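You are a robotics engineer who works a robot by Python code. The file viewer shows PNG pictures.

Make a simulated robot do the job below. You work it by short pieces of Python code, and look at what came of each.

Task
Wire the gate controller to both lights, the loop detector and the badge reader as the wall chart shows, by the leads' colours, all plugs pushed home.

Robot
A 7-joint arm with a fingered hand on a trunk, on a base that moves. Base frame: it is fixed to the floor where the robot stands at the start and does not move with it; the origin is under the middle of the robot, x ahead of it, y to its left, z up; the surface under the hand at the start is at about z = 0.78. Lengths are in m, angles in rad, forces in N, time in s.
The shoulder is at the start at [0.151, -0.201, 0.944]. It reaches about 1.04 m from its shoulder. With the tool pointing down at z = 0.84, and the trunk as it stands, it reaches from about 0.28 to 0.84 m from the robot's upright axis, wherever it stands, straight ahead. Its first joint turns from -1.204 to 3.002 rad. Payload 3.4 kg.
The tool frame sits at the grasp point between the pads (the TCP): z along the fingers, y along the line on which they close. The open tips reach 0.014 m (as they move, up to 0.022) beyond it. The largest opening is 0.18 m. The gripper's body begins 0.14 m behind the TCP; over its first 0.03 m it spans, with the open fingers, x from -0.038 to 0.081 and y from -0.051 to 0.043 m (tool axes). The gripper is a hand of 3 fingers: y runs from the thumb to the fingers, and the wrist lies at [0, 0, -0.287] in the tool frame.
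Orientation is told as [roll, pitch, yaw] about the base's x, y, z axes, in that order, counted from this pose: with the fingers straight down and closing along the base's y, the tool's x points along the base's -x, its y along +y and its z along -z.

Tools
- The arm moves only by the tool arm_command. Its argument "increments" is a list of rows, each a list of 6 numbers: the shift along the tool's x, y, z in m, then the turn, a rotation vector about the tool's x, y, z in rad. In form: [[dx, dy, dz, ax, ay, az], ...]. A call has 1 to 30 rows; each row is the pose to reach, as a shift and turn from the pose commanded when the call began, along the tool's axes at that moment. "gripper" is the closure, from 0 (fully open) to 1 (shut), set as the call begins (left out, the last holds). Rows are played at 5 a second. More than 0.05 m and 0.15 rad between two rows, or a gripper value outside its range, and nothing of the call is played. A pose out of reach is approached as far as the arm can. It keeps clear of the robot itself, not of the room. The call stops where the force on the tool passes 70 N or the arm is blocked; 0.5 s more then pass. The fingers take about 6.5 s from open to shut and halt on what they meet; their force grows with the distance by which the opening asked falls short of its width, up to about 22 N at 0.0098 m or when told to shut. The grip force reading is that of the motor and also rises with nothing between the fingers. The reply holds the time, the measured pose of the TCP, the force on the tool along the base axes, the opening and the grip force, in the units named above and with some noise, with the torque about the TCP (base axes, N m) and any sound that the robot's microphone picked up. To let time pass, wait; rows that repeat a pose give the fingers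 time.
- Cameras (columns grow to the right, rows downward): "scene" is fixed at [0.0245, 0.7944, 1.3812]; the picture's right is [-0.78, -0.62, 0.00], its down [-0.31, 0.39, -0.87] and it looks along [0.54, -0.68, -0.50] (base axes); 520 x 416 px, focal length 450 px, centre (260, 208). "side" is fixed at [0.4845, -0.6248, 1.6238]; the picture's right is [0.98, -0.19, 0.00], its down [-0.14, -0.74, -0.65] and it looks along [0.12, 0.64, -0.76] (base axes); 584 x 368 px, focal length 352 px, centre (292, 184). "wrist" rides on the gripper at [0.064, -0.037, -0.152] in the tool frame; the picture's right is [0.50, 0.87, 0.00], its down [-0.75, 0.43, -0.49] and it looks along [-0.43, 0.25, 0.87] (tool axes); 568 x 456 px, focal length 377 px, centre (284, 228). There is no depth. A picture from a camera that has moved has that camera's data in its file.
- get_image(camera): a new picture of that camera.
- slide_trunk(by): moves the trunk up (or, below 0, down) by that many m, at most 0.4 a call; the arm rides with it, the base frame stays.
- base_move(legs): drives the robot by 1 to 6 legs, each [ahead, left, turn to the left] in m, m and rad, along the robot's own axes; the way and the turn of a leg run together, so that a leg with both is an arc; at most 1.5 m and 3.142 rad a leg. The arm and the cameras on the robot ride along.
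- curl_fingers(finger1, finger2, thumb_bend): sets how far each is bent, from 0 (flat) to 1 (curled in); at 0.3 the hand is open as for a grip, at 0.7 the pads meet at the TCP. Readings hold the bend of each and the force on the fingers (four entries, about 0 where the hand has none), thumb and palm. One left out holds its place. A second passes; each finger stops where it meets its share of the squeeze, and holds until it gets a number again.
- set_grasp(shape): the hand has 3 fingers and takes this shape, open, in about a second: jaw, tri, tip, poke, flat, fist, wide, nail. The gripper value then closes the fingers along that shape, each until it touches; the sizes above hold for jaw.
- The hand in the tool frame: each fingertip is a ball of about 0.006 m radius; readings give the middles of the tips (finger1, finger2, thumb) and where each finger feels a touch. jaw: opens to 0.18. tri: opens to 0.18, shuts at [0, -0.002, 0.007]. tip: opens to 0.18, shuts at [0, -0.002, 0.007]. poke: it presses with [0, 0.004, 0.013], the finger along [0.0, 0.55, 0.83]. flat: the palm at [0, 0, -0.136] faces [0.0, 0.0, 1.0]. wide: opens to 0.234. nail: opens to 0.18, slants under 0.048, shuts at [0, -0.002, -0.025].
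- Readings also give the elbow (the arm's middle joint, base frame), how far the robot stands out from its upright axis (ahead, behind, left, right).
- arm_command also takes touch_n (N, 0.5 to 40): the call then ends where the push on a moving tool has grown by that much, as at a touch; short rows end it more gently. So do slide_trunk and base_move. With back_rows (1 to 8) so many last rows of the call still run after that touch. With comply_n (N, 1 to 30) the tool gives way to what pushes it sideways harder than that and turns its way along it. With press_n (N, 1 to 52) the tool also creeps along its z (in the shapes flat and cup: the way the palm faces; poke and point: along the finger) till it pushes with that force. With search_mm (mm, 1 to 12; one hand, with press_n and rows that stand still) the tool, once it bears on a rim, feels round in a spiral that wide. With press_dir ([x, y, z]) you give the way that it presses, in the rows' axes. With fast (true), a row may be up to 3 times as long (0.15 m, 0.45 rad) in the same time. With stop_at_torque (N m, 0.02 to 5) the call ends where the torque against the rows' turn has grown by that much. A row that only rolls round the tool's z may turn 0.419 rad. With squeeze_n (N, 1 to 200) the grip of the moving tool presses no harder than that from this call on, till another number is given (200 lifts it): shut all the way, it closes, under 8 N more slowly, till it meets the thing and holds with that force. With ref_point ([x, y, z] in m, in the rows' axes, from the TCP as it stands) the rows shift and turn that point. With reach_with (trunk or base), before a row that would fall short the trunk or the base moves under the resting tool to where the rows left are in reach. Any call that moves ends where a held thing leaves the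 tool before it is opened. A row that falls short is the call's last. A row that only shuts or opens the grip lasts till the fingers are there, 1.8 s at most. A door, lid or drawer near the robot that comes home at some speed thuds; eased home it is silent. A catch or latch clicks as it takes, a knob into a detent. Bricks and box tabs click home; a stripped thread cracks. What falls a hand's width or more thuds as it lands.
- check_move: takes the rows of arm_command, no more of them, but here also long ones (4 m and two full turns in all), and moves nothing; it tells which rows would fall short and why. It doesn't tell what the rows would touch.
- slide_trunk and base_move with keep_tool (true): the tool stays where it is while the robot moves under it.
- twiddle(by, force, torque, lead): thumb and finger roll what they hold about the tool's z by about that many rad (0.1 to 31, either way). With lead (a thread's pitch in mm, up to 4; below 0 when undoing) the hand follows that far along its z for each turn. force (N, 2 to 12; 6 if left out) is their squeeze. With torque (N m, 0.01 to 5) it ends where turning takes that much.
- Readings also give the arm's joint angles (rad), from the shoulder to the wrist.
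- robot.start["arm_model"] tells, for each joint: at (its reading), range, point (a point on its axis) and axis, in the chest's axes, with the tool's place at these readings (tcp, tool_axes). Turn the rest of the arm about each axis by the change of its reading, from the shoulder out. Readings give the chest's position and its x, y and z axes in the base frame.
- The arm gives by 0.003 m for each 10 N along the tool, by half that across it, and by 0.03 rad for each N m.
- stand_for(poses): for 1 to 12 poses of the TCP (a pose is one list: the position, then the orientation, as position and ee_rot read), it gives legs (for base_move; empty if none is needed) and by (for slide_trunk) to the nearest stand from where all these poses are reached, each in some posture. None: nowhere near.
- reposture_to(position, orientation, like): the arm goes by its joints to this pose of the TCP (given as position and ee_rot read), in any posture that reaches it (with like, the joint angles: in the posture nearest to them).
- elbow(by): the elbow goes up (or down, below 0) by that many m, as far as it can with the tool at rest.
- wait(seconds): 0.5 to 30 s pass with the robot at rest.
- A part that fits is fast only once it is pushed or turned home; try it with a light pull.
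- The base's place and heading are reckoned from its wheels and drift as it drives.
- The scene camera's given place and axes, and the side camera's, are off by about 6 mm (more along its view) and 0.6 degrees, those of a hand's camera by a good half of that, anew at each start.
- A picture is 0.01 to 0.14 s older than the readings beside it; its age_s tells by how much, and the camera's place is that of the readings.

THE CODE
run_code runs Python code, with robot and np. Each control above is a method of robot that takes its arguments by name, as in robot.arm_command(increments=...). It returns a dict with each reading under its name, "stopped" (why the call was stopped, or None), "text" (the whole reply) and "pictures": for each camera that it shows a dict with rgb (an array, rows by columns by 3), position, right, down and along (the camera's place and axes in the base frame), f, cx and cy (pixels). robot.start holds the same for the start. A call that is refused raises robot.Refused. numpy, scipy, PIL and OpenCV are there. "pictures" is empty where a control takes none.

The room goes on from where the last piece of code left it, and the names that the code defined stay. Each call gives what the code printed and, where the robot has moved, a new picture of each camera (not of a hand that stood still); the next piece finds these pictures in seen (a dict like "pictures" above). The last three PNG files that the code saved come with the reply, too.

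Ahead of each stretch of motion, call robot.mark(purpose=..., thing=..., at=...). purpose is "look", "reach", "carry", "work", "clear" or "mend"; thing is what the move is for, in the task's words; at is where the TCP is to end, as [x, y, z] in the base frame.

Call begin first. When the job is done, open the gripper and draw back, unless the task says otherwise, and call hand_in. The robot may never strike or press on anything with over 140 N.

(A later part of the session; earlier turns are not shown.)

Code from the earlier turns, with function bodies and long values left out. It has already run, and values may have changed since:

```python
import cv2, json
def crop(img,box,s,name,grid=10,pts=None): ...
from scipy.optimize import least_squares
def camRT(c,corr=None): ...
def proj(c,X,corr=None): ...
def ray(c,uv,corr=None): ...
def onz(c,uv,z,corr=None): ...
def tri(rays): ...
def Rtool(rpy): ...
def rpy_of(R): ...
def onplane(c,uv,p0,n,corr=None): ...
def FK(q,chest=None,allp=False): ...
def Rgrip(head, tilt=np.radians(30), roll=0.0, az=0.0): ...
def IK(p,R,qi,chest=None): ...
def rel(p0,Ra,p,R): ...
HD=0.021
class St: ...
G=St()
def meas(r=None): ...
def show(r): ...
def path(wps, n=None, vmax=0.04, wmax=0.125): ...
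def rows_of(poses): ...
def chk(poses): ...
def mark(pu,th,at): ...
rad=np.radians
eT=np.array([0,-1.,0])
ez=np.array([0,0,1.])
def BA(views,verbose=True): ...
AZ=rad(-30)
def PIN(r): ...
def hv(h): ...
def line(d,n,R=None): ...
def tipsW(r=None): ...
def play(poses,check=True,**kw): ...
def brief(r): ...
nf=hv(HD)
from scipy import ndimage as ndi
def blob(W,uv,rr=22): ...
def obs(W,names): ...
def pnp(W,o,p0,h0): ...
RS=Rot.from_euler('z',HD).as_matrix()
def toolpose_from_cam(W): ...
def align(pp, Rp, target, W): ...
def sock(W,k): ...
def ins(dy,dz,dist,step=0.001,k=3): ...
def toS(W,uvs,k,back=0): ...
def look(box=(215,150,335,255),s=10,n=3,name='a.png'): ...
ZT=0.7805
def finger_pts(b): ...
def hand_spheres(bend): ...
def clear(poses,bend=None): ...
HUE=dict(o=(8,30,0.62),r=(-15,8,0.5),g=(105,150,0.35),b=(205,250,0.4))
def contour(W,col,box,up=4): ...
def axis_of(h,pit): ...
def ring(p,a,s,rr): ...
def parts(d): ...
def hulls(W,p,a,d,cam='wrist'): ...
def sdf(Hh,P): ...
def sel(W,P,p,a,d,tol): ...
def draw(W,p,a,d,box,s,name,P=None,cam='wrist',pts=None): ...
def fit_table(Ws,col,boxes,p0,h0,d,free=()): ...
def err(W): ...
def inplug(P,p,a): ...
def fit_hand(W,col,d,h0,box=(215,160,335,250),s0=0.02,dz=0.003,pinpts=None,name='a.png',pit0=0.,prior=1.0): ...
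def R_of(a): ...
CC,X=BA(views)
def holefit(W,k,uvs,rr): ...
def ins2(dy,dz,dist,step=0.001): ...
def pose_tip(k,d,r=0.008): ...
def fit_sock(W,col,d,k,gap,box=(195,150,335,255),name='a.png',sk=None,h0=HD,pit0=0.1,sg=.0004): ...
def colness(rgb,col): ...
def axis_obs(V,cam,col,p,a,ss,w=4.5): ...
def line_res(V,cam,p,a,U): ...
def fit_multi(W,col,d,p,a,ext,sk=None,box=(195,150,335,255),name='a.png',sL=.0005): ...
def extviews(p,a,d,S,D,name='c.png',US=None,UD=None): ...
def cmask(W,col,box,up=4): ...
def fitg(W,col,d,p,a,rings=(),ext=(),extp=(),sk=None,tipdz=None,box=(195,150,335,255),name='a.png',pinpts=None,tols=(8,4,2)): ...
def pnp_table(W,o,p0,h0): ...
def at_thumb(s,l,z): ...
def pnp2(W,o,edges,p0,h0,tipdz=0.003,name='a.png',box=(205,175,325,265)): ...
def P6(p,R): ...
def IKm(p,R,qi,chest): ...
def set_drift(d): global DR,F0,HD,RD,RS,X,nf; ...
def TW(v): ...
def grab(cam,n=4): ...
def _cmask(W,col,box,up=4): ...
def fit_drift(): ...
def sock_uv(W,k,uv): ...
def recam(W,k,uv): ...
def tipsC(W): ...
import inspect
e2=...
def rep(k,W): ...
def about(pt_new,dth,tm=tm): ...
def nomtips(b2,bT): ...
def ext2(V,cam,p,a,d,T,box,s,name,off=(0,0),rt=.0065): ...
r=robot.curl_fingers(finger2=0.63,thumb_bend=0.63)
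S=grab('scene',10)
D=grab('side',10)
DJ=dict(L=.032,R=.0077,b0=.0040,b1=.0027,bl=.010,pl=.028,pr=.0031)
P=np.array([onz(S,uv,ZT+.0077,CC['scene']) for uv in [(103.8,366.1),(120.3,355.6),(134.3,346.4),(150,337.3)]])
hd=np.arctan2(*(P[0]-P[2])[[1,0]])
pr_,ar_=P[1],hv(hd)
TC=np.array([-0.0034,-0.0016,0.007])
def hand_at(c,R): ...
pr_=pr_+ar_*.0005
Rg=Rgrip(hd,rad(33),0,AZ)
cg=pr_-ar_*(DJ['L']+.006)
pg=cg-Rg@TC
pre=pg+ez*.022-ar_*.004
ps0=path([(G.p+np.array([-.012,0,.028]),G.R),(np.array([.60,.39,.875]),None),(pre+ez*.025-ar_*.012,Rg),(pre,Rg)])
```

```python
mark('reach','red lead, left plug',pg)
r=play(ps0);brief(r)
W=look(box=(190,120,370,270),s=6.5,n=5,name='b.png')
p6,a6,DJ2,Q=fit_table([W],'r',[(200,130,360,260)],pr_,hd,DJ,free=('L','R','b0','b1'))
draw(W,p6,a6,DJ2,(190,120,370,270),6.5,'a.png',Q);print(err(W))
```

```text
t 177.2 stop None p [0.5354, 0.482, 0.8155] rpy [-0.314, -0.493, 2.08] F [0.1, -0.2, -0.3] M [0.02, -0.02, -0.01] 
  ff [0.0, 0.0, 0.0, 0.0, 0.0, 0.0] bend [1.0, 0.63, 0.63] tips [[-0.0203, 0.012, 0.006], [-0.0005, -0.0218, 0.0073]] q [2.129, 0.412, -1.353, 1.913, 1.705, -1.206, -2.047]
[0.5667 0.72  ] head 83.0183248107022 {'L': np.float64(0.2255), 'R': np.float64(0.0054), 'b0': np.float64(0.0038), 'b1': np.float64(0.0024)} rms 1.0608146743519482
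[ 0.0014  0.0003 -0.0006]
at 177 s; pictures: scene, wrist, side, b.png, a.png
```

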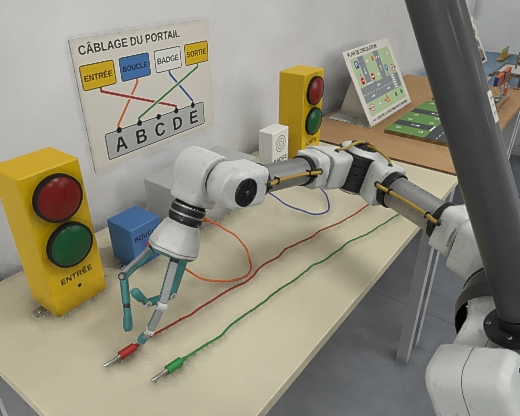

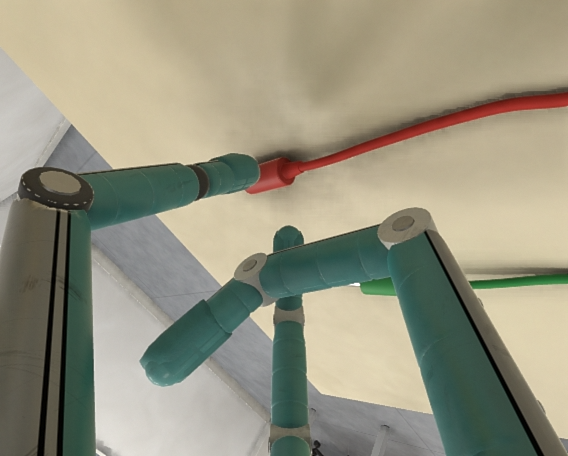

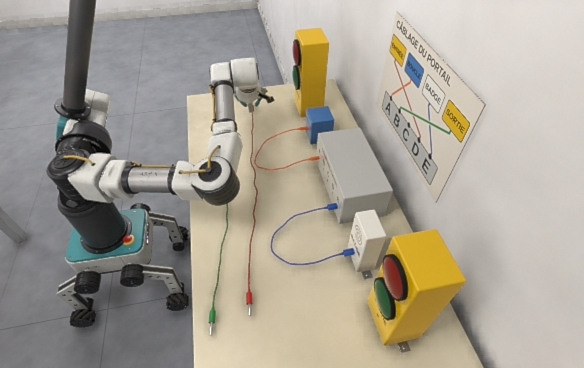

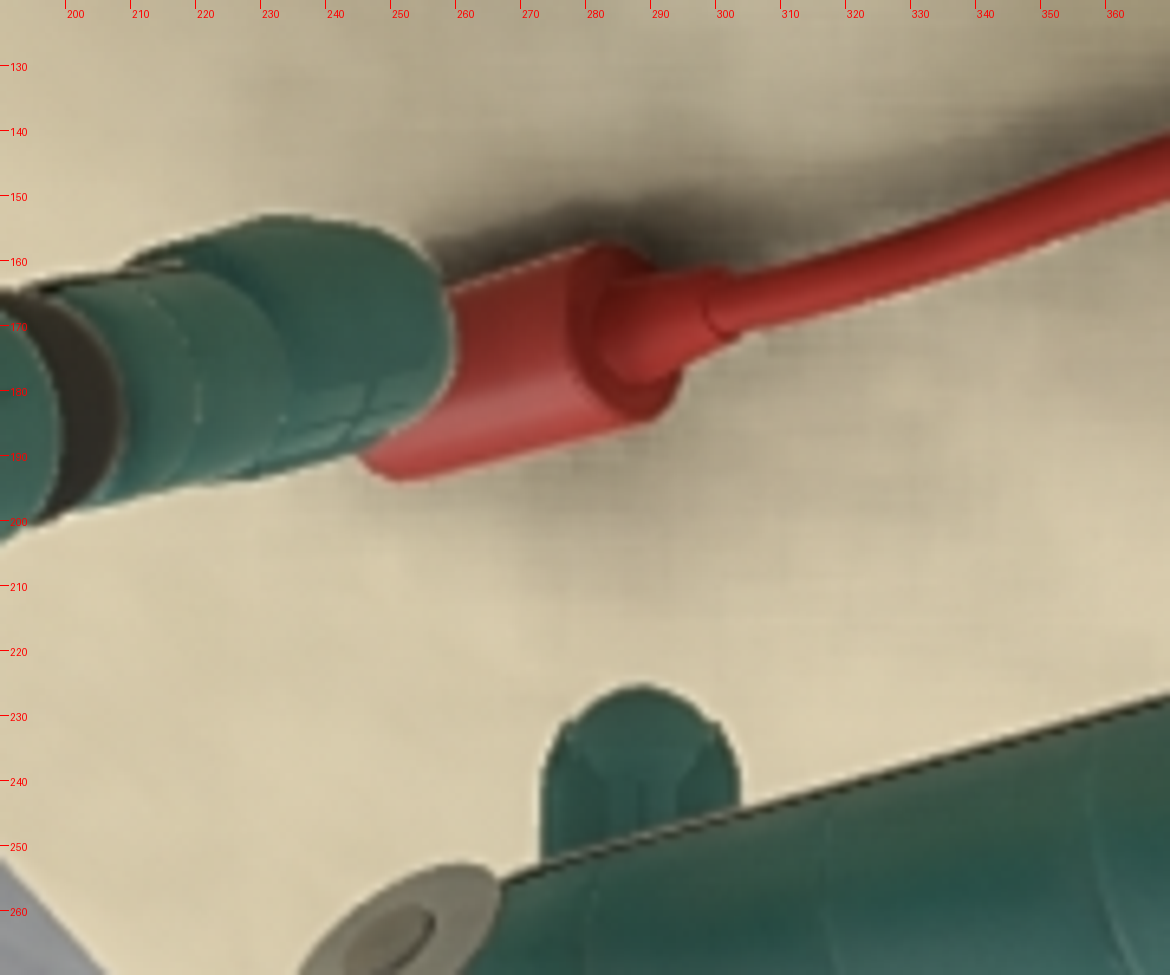

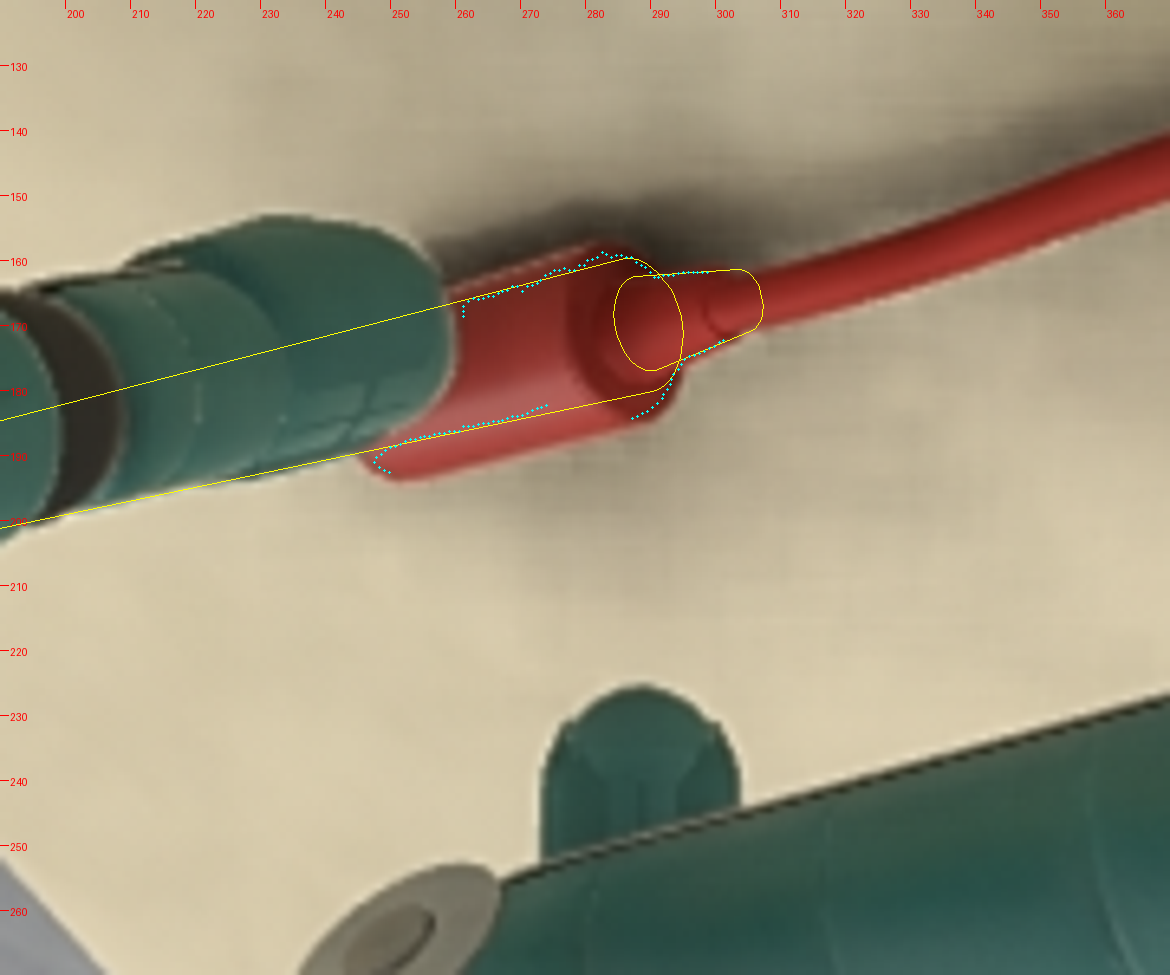

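```python
print(HUE)
_cmask0=_cmask
def _cmask(W,col,box,up=4):
    m,occ=_cmask0(W,col,box,up)
    if col in 'rg':
        f=cv2.resize(W['rgb'][box[1]:box[3],box[0]:box[2]].astype(np.float32),None,fx=up,fy=up,interpolation=cv2.INTER_CUBIC)+2
        if col=='r': m=(f[...,0]-f[...,1])/(f[...,0]+f[...,1])>0.19
        else: m=((f[...,1]-f[...,0])/(f[...,0]+f[...,1])>0.085)&((f[...,1]-f[...,2])/(f[...,1]+f[...,2])>0.13)
        m=ndi.binary_fill_holes(ndi.binary_opening(m,iterations=5))
    return m,occ
HUE.setdefault('g',(90,150,.3))
p6,a6,DJ2,Q=fit_table([W],'r',[(200,130,360,260)],pr_,hd,DJ,free=('L','R','b0','b1'))
draw(W,p6,a6,DJ2,(225,140,335,215),11,'a.png',Q);print(err(W),pr_)
S=grab('scene',8);draw(S,p6,a6,DJ2,(95,330,155,375),14,'b.png',cam='scene')
```

```text
{'o': (8, 30, 0.62), 'r': (-15, 8, 0.5), 'g': (105, 150, 0.35), 'b': (205, 250, 0.4)}
[0.542  0.5239] head 85.91569985553771 {'L': np.float64(0.0279), 'R': np.float64(0.0073), 'b0': np.float64(0.005), 'b1': np.float64(0.0028)} rms 0.5037054716395191
[ 0.0014  0.0003 -0.0006] [0.5405 0.5265 0.7882]
at 177 s; pictures: a.png, b.png
```

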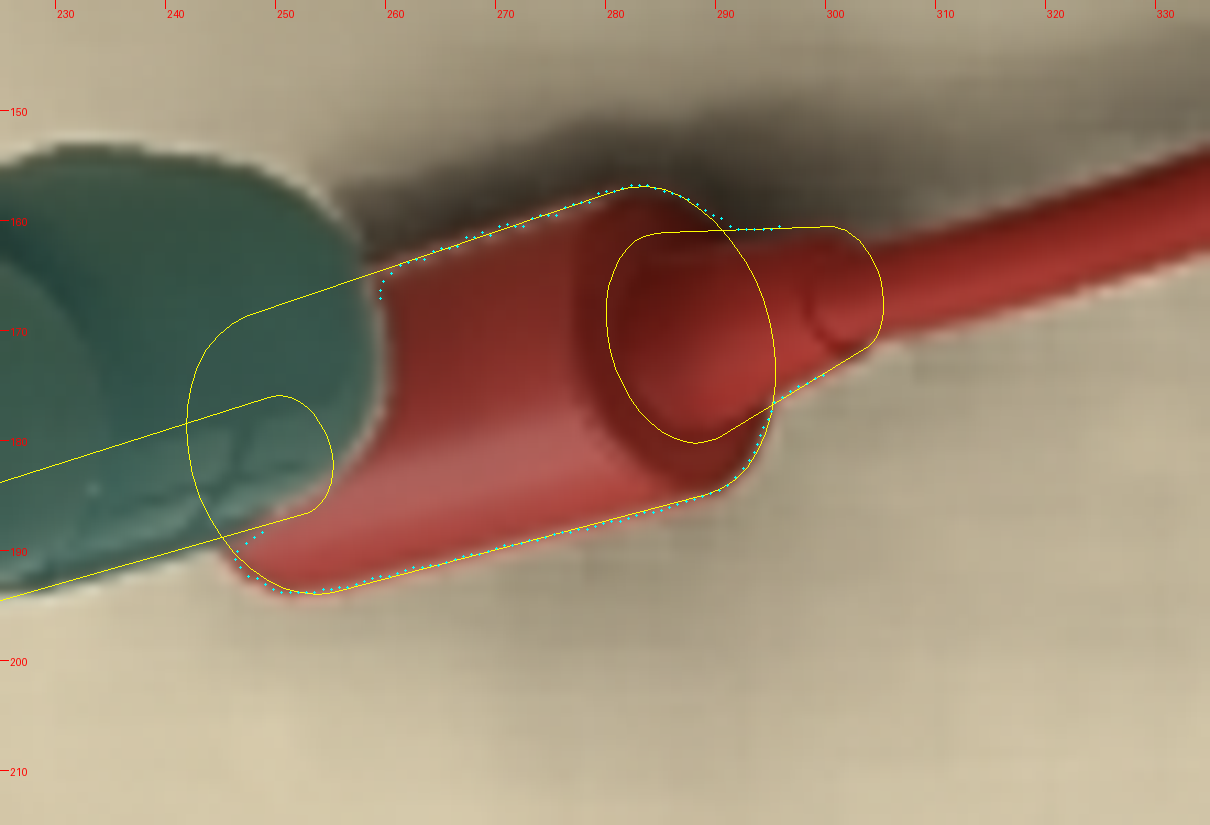

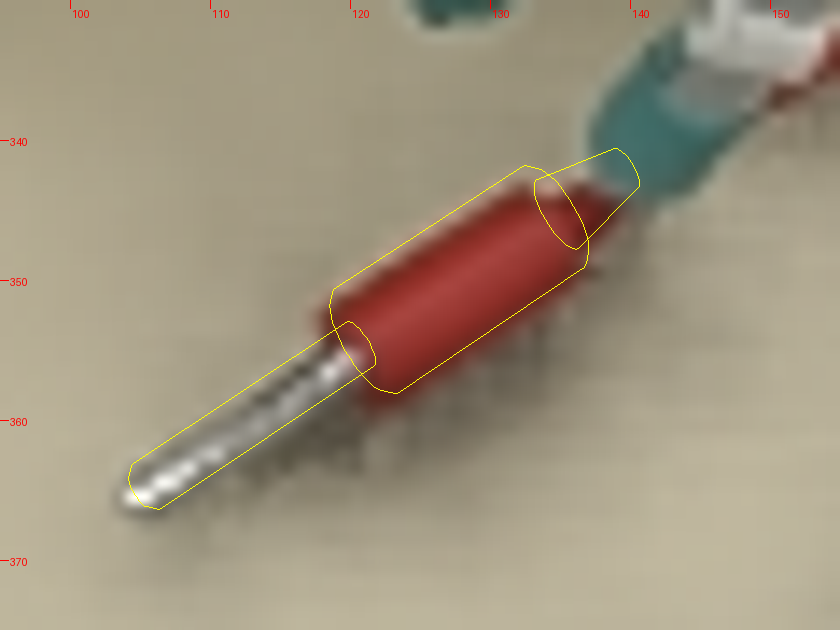

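```python
DJ=dict(L=.028,R=.0073,b0=.0046,b1=.0028,bl=.010,pl=.0305,pr=.0031)
p6,a6,_,Q=fit_table([W],'r',[(200,130,360,260)],p6,hd,DJ)
hd=(hd+np.arctan2(a6[1],a6[0]))/2
Rg=Rgrip(hd,rad(33),0,AZ)
cg=p6-a6*(DJ['L']+.0065);cg[2]=.7882
pg=cg-Rg@TC+(G.p-toolpose_from_cam(W)[0])*np.array([1,1,0])+err(W)*ez
print(pg,pg-G.p)
r=play(path([(pg,Rg)],n=5),touch_n=6);brief(r)
W=look(box=(170,140,335,265),s=7,n=5,name='b.png')
p6,a6,DJ2,Q=fit_table([W],'r',[(180,130,360,260)],p6,hd,DJ,free=('L','R'))
draw(W,p6,a6,DJ2,(170,140,335,265),7,'a.png',Q)
pm,Rm=toolpose_from_cam(W);print(inplug(tipsC(W),p6,a6),inplug(pm+Rm@TC,p6,a6),(pm+Rm@TC)[2],(meas()[0]+meas()[1]@TC)[2])
```

```text
[0.542  0.5239] head 85.92948500509212 {} rms 0.43285711489152073
[0.5407 0.484  0.7915] [ 0.0039  0.0029 -0.0236]
t 178.8 stop None p [0.5409, 0.4849, 0.7924] rpy [-0.312, -0.497, 2.09] F [-1.1, 0.0, 0.3] M [0.02, 0.04, 0.01] 
  ff [0.0, 0.0, 0.0, 0.0, 0.0, 0.0] bend [1.0, 0.63, 0.63] tips [[-0.0203, 0.012, 0.006], [-0.0005, -0.0218, 0.0073]] q [2.091, 0.405, -1.372, 1.906, 1.67, -1.185, -2.066]
[0.5437 0.5234] head 86.02395487482454 {'L': np.float64(0.0287), 'R': np.float64(0.0073)} rms 0.5080410116407973
[[-0.0272  0.02    0.0052]
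 [-0.0273 -0.0191  0.0039]] [-0.0335 -0.0001  0.0001] 0.7878430302783715 0.7885967536010466
at 179 s; pictures: scene, wrist, side, b.png, a.png
```

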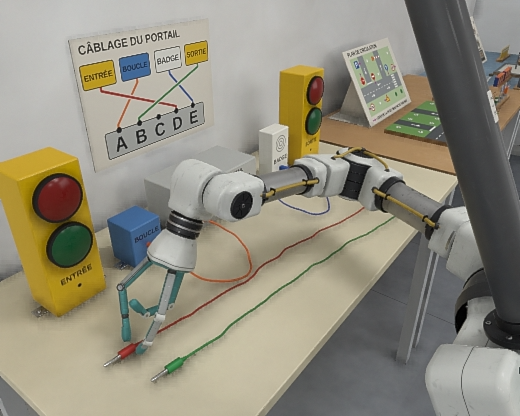

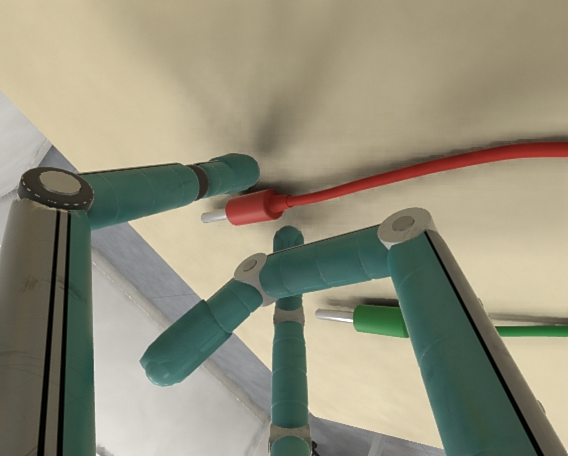

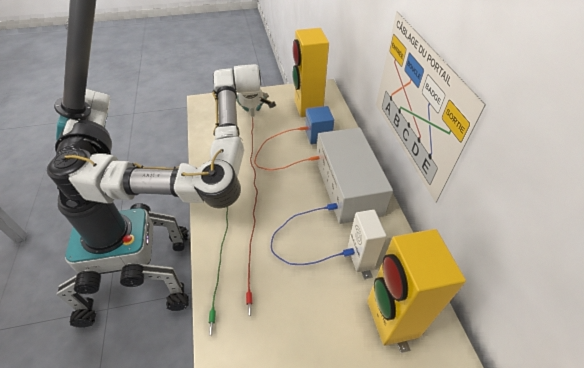

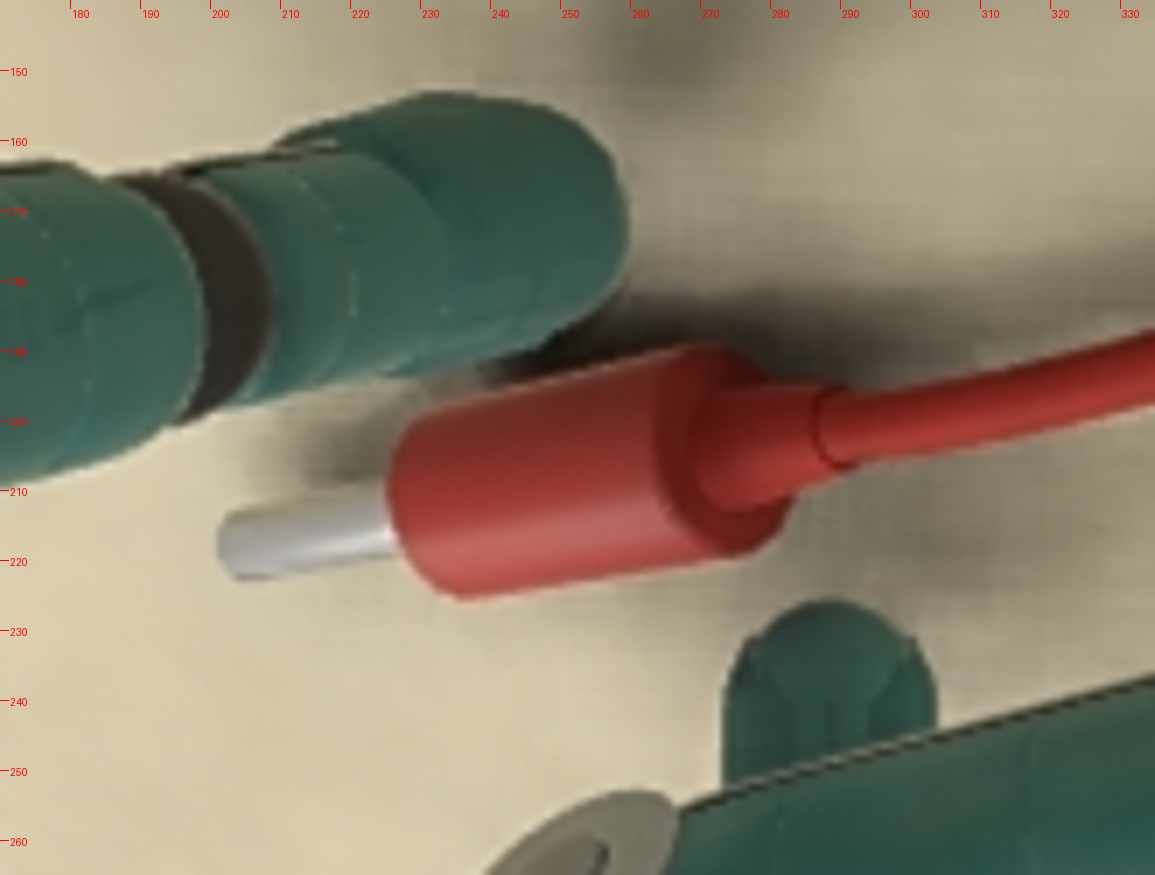

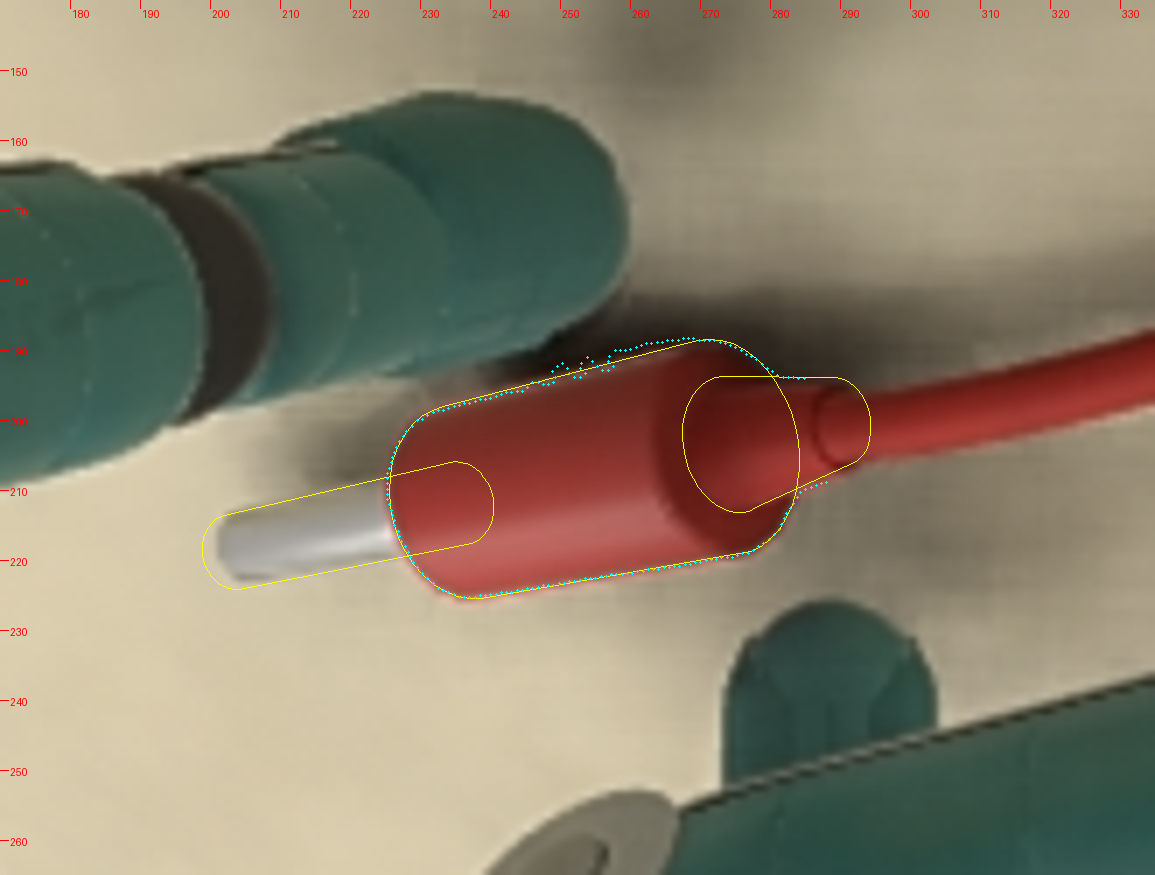

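```python
DJ.update(L=.0284,pl=.029,pr=.003)
r=play(line(-a6*.0018,1))
r=robot.curl_fingers(finger2=0.71,thumb_bend=0.705);G.last=r;brief(r)
W=look(box=(170,140,335,265),s=7,n=5,name='a.png')
def repn(a=None):
    r=G.last;p,R=meas();Rr=RS if a is None else R_of(a)
    print('sep',np.linalg.norm(np.diff(tipsW()[1:],axis=0)),'z',tipsW()[1:,2],[None if r['touch'][i] is None else ((R@(np.array(r['touch'][i])-r['fingertips'][i]))@Rr*1000).round(1) for i in (1,2)])
repn(a6)
```

```text
t 180.7 stop None p [0.5401, 0.4829, 0.7933] rpy [-0.313, -0.496, 2.089] F [-0.6, 0.8, 1.5] M [0.02, 0.02, 0.0] 
  ff [0.0, 9.4, 0.0, 0.0, 8.2, 0.1] bend [1.0, 0.7, 0.7] tips [[-0.0054, 0.0046, 0.0066], [0.0002, -0.0066, 0.0077]] q [2.089, 0.408, -1.372, 1.906, 1.67, -1.185, -2.068]
   mean force : [0.01, 0.19, 0.27]
   touch : [None, [-0.0039, 0.0029, 0.0088], [-0.0019, -0.0042, 0.0082]]
sep 0.012570202862324832 z [0.7891 0.7885] [array([ 0.8, -2.2, -2.1]), array([ 0.8,  3.1, -0.1])]
at 181 s; pictures: scene, wrist, side, a.png
```

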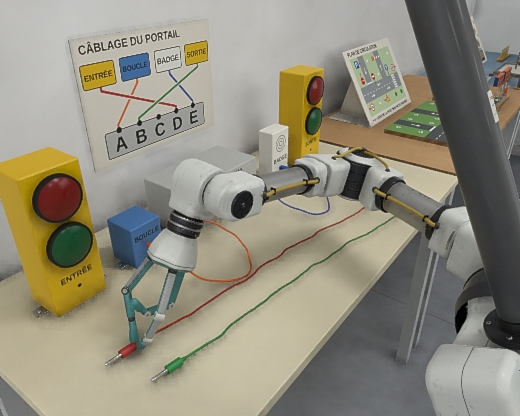

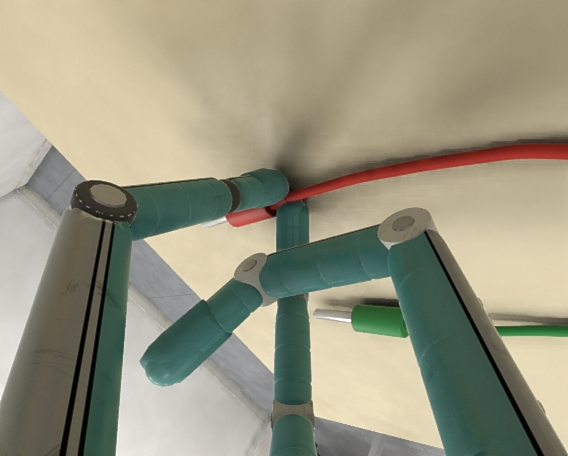

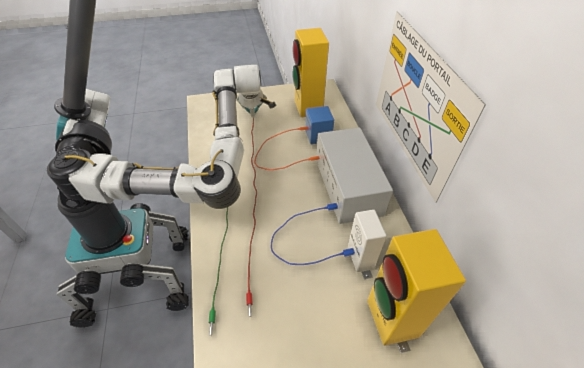

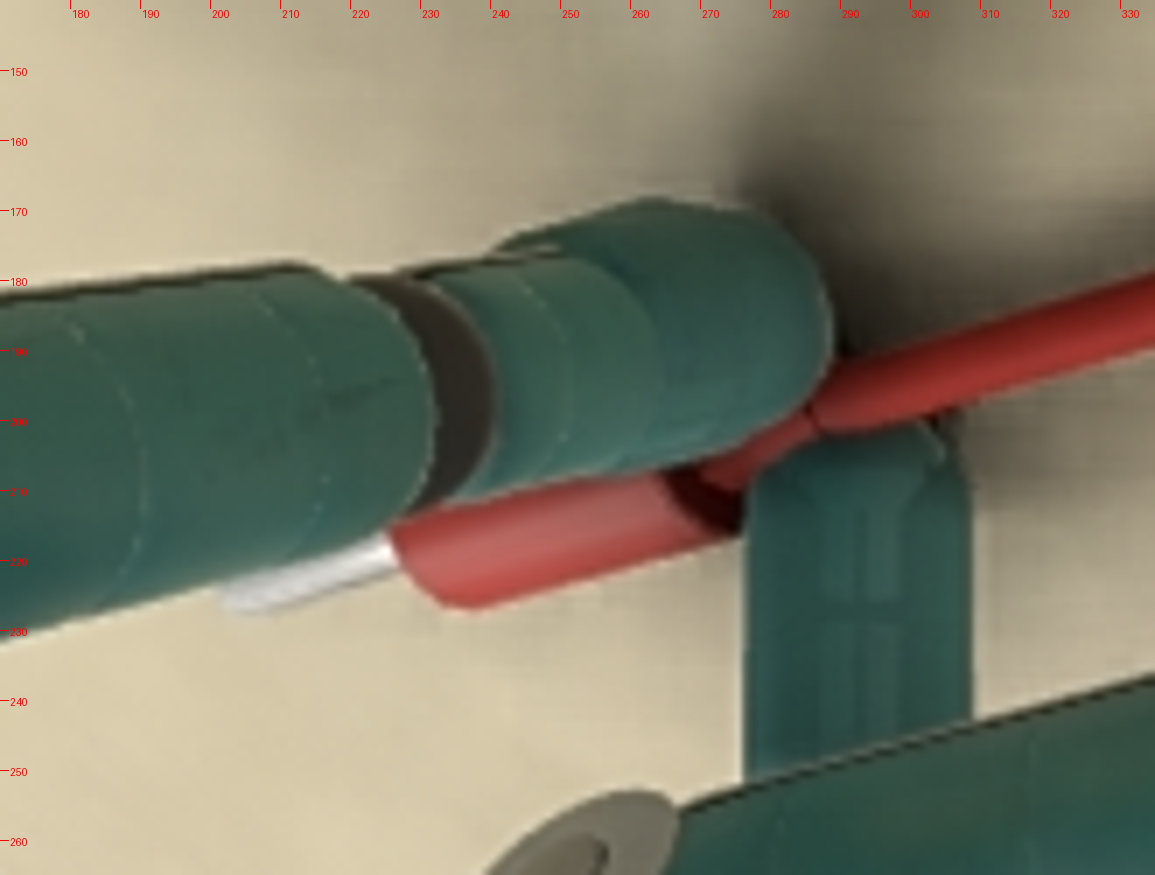

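```python
R1=Rgrip(HD-rad(4),rad(33),0,AZ)
c1=X['ENTREE']+RS@np.array([-.078,0,.002]);p1=c1-R1@TC
ps=path([(G.p+ez*.022+np.array([.003,0,0]),G.R),(p1-nf*.018+ez*.004,R1),(p1,R1)],wmax=.11)
print(len(ps),clear(ps))
mark('carry','red plug to the ENTRÉE light',p1)
r=play(ps);brief(r)
W=look(box=(160,150,335,270),s=7,n=5,name='a.png');repn()
S=grab('scene',8);D=grab('side',8)
print(proj(W,X['ENTREE'],CC['wrist']))
crop(S,(65,265,135,320),16,'b.png',grid=5);crop(D,(270,85,315,120),24,'c.png',grid=5)
```

```text
19 {}
t 185.0 stop None p [0.6288, 0.4827, 0.8301] rpy [-0.318, -0.492, 0.559] F [0.2, -0.6, -0.5] M [-0.02, 0.02, 0.0] 
  ff [0.1, 9.4, 0.1, 0.1, 8.6, 0.1] bend [1.0, 0.7, 0.7] tips [[-0.0042, 0.0055, 0.0068], [0.0002, -0.0066, 0.0077]] q [2.309, 0.038, -1.588, 1.705, 1.262, -1.613, -0.391]
   touch : [None, [-0.0046, 0.0022, 0.009], [-0.0017, -0.0035, 0.0077]]
sep 0.012906587465321733 z [0.8249 0.8254] [array([ 2.7, -2.8, -0.7]), array([0.3, 3.6, 0. ])]
[194.4187 226.9181]
at 185 s; pictures: scene, wrist, side, a.png, b.png, c.png
```

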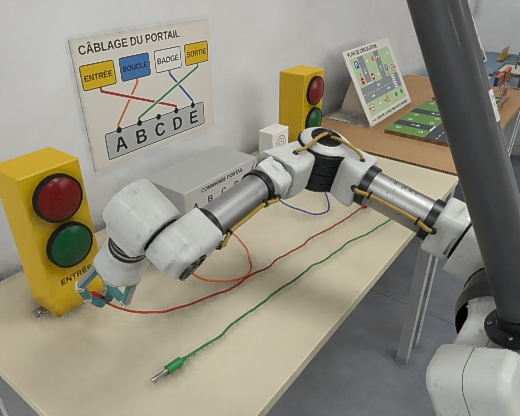

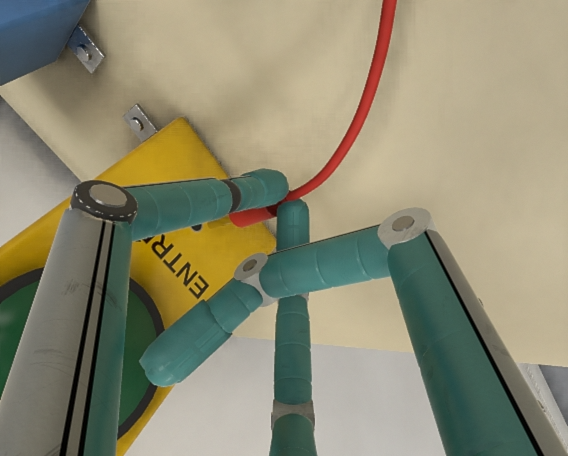

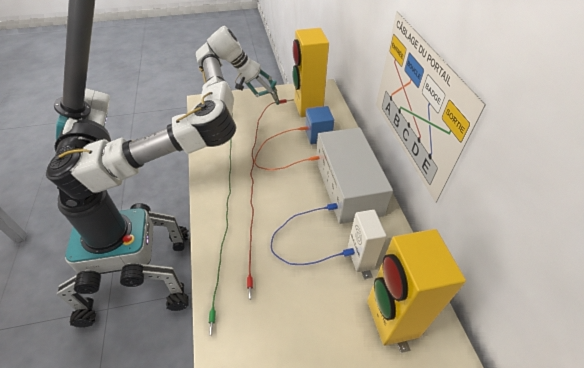

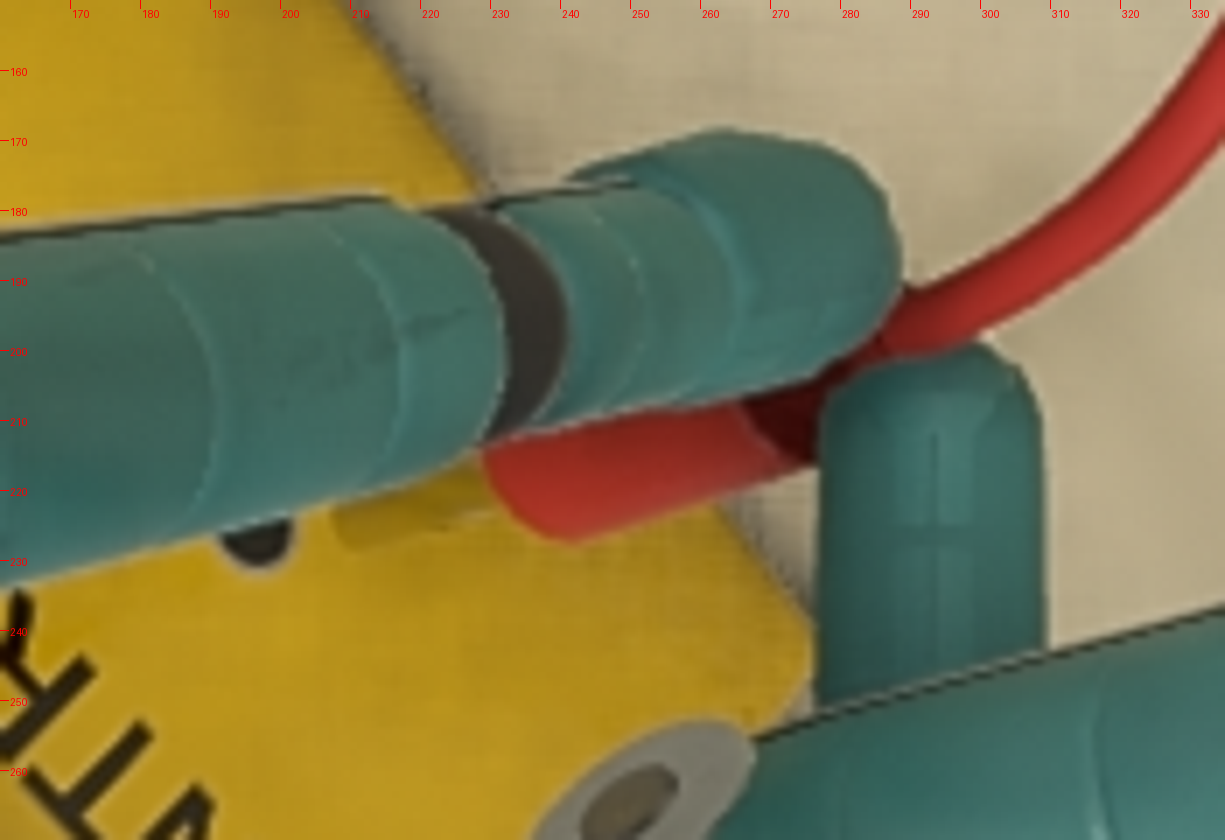

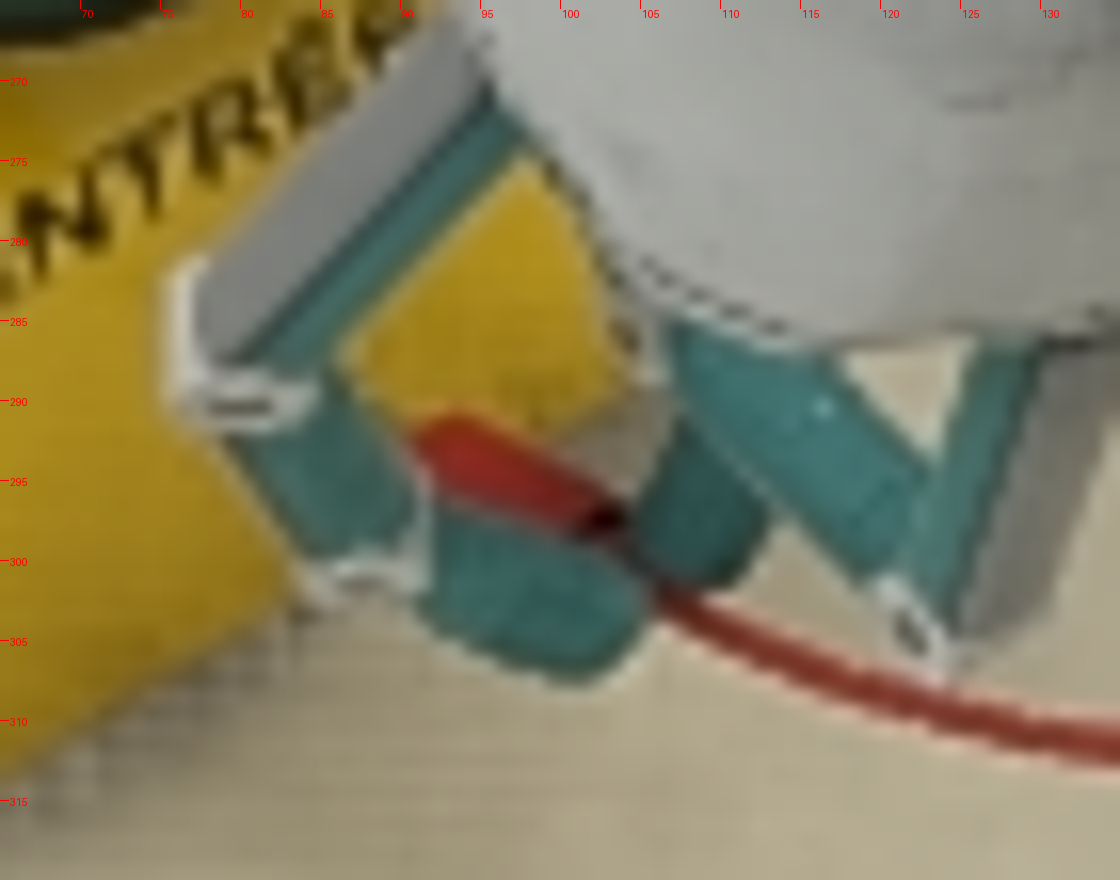

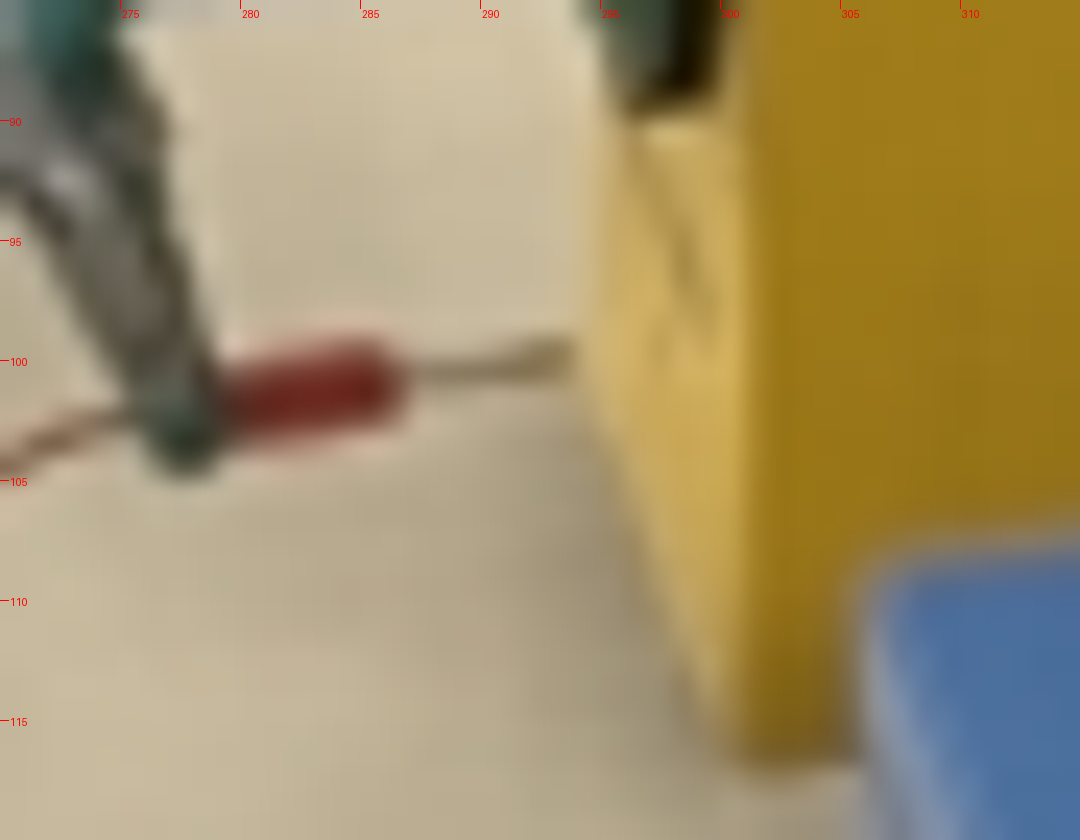

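```python
W=grab('wrist',12);W['r']=G.last;D=grab('side',16);S=grab('scene',10)
g=W['rgb'].astype(float)[...,0];g=np.clip((g-110)*3,0,255).astype(np.uint8)
crop(np.dstack([g]*3),(185,210,240,238),22,'b.png',grid=5)
print(proj(D,X['ENTREE'],CC['side']),proj(S,X['ENTREE'],CC['scene']))
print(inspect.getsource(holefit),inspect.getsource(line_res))
gd=D['rgb'].astype(float)[...,0];gd=np.clip((gd-130)*3,0,255).astype(np.uint8)
crop(np.dstack([gd]*3),(275,92,305,108),36,'c.png',grid=5)
```

```text
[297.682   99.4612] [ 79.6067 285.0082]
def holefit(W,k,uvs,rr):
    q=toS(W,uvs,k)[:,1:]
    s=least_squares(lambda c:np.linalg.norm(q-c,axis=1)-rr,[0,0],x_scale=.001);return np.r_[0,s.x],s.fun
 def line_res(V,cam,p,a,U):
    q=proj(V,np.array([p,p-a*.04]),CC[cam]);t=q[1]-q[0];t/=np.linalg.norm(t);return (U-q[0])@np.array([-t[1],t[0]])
at 185 s; pictures: b.png, c.png
```

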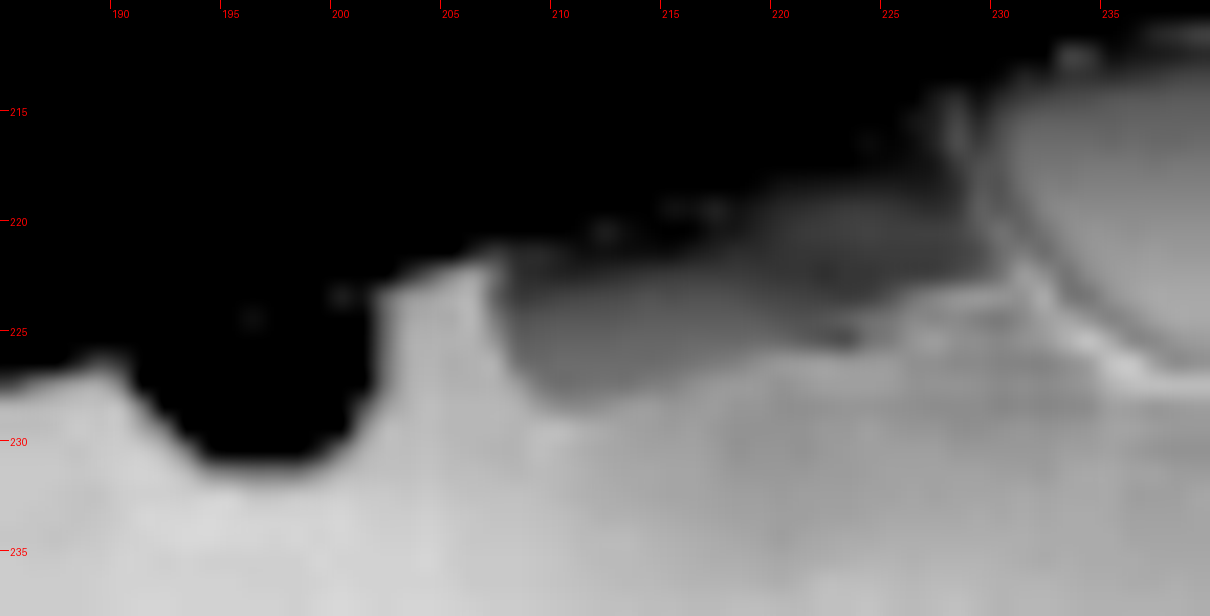

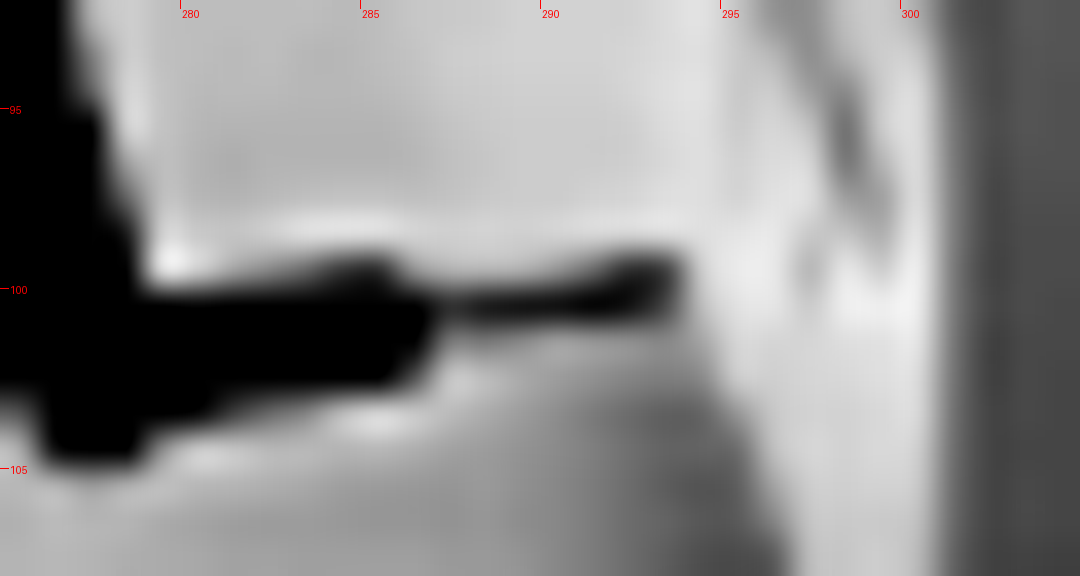

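```python
def holec(W,k,uvs,rr=None):
    q=toS(W,uvs,k)[:,1:]
    if rr is None:
        s=least_squares(lambda c:np.linalg.norm(q-c[:2],axis=1)-c[2],np.r_[q.mean(0)+[0,-.002],.004],x_scale=.001);print('r',s.x[2])
    else: s=least_squares(lambda c:np.linalg.norm(q-c,axis=1)-rr,q.mean(0)+[-.001,-.002],x_scale=.001)
    uv=proj(W,X[k]+RS@np.r_[0,s.x[:2]],CC['wrist']);print('hole uv',uv,s.fun.round(4));return uv
uv=holec(W,'ENTREE',[(191,227),(194,230.8),(197,231.5),(200.5,230),(202.5,226),(202.3,223.5)])
W2=recam(W,'ENTREE',uv)
def dark_obs(V,cam,p,a,ss,w=3):
    cn=-V['rgb'].astype(float).sum(2);out=[]
    for s in ss:
        q=proj(V,np.array([p+a*s,p+a*(s+.001)]),CC[cam]);t=q[1]-q[0];t/=np.linalg.norm(t);n=np.array([-t[1],t[0]]);c=q[0]
        for it in range(3):
            k=np.linspace(-w,w,37);P=c+np.outer(k,n);v=ndi.map_coordinates(cn,[P[:,1]-.5,P[:,0]-.5],order=1)
            v=v-np.linspace(v[0],v[-1],37);wv=np.clip(v-0.2*v.max(),0,0.55*v.max())+1e-9;c=c+n*(wv@k)/wv.sum()
        out.append(c)
    return np.array(out)
p7=X['ENTREE']+RS@np.array([-.043,0,0]);a7=axis_of(HD,rad(-3))
UD=np.r_[dark_obs(D,'side',p7,a7,[.008,.014,.02,.024]),dark_obs(D,'side',p7,a7,[-.006,-.012,-.018],w=4)];print(UD)
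pin=[(207.2,223.3),(208.2,226.3),(210.8,228.8),(215,227.9),(219,226.7)]
p7,a7=fitg(W2,'r',DJ,p7,a7,ext=[(D,'side',UD)],pinpts=pin,tipdz=.0012,box=(185,170,320,250),tols=(10,5,2))
def rel7(p,a,k): print('tip',(p+a*DJ['pl']-X[k])@RS,'front',(p-X[k])@RS,'boot',(p-a*.035-X[k])@RS,'dhead',np.degrees(np.arctan2(a[1],a[0])-HD))
rel7(p7,a7,'ENTREE');extviews(p7,a7,DJ,S,D,UD=UD)
pq,aq=fitg(W2,'r',DJ,p7,a7,pinpts=pin,tipdz=.0012,box=(185,170,320,250),name='b.png');rel7(pq,aq,'ENTREE')
```

```text
r 0.0042293913698461935
hole uv [196.4973 224.6766] [-0.      0.0001 -0.     -0.0001  0.      0.    ]
cam shift [0.0008 0.0003 0.0016]
[[288.6975 100.6437]
 [290.2341 100.458 ]
 [291.7622 100.1969]
 [292.7813 100.0438]
 [285.1047 101.1063]
 [283.5652 101.3597]
 [282.026  101.6491]]
front [0.674  0.4848 0.8237] head,pitch [ 4.0198 -0.8611] L [0.0284] sd [0.0011 0.0004 0.0007 0.0051 0.0067] [array([-0.17, -0.2 , -0.15, -0.15, -0.12, -0.15, -0.22])] 
 tips [[-0.0397  0.0067  0.0015]
 [-0.0389 -0.0061  0.002 ]]
tip [-0.0111  0.0031 -0.0013] front [-0.04    0.0016 -0.0009] boot [-0.075  -0.0001 -0.0003] dhead 2.849555467013065
front [0.6733 0.4846 0.8241] head,pitch [ 4.0577 -0.8865] L [0.0284] sd [0.0013 0.0005 0.0008 0.0052 0.0067] [] 
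 tips [[-0.039   0.0069  0.001 ]
 [-0.0382 -0.0059  0.0016]]
tip [-0.0117  0.0029 -0.0009] front [-0.0407  0.0014 -0.0004] boot [-0.0757 -0.0004  0.0001] dhead 2.8874455095841896
at 185 s; pictures: a.png, c.png, b.png
```

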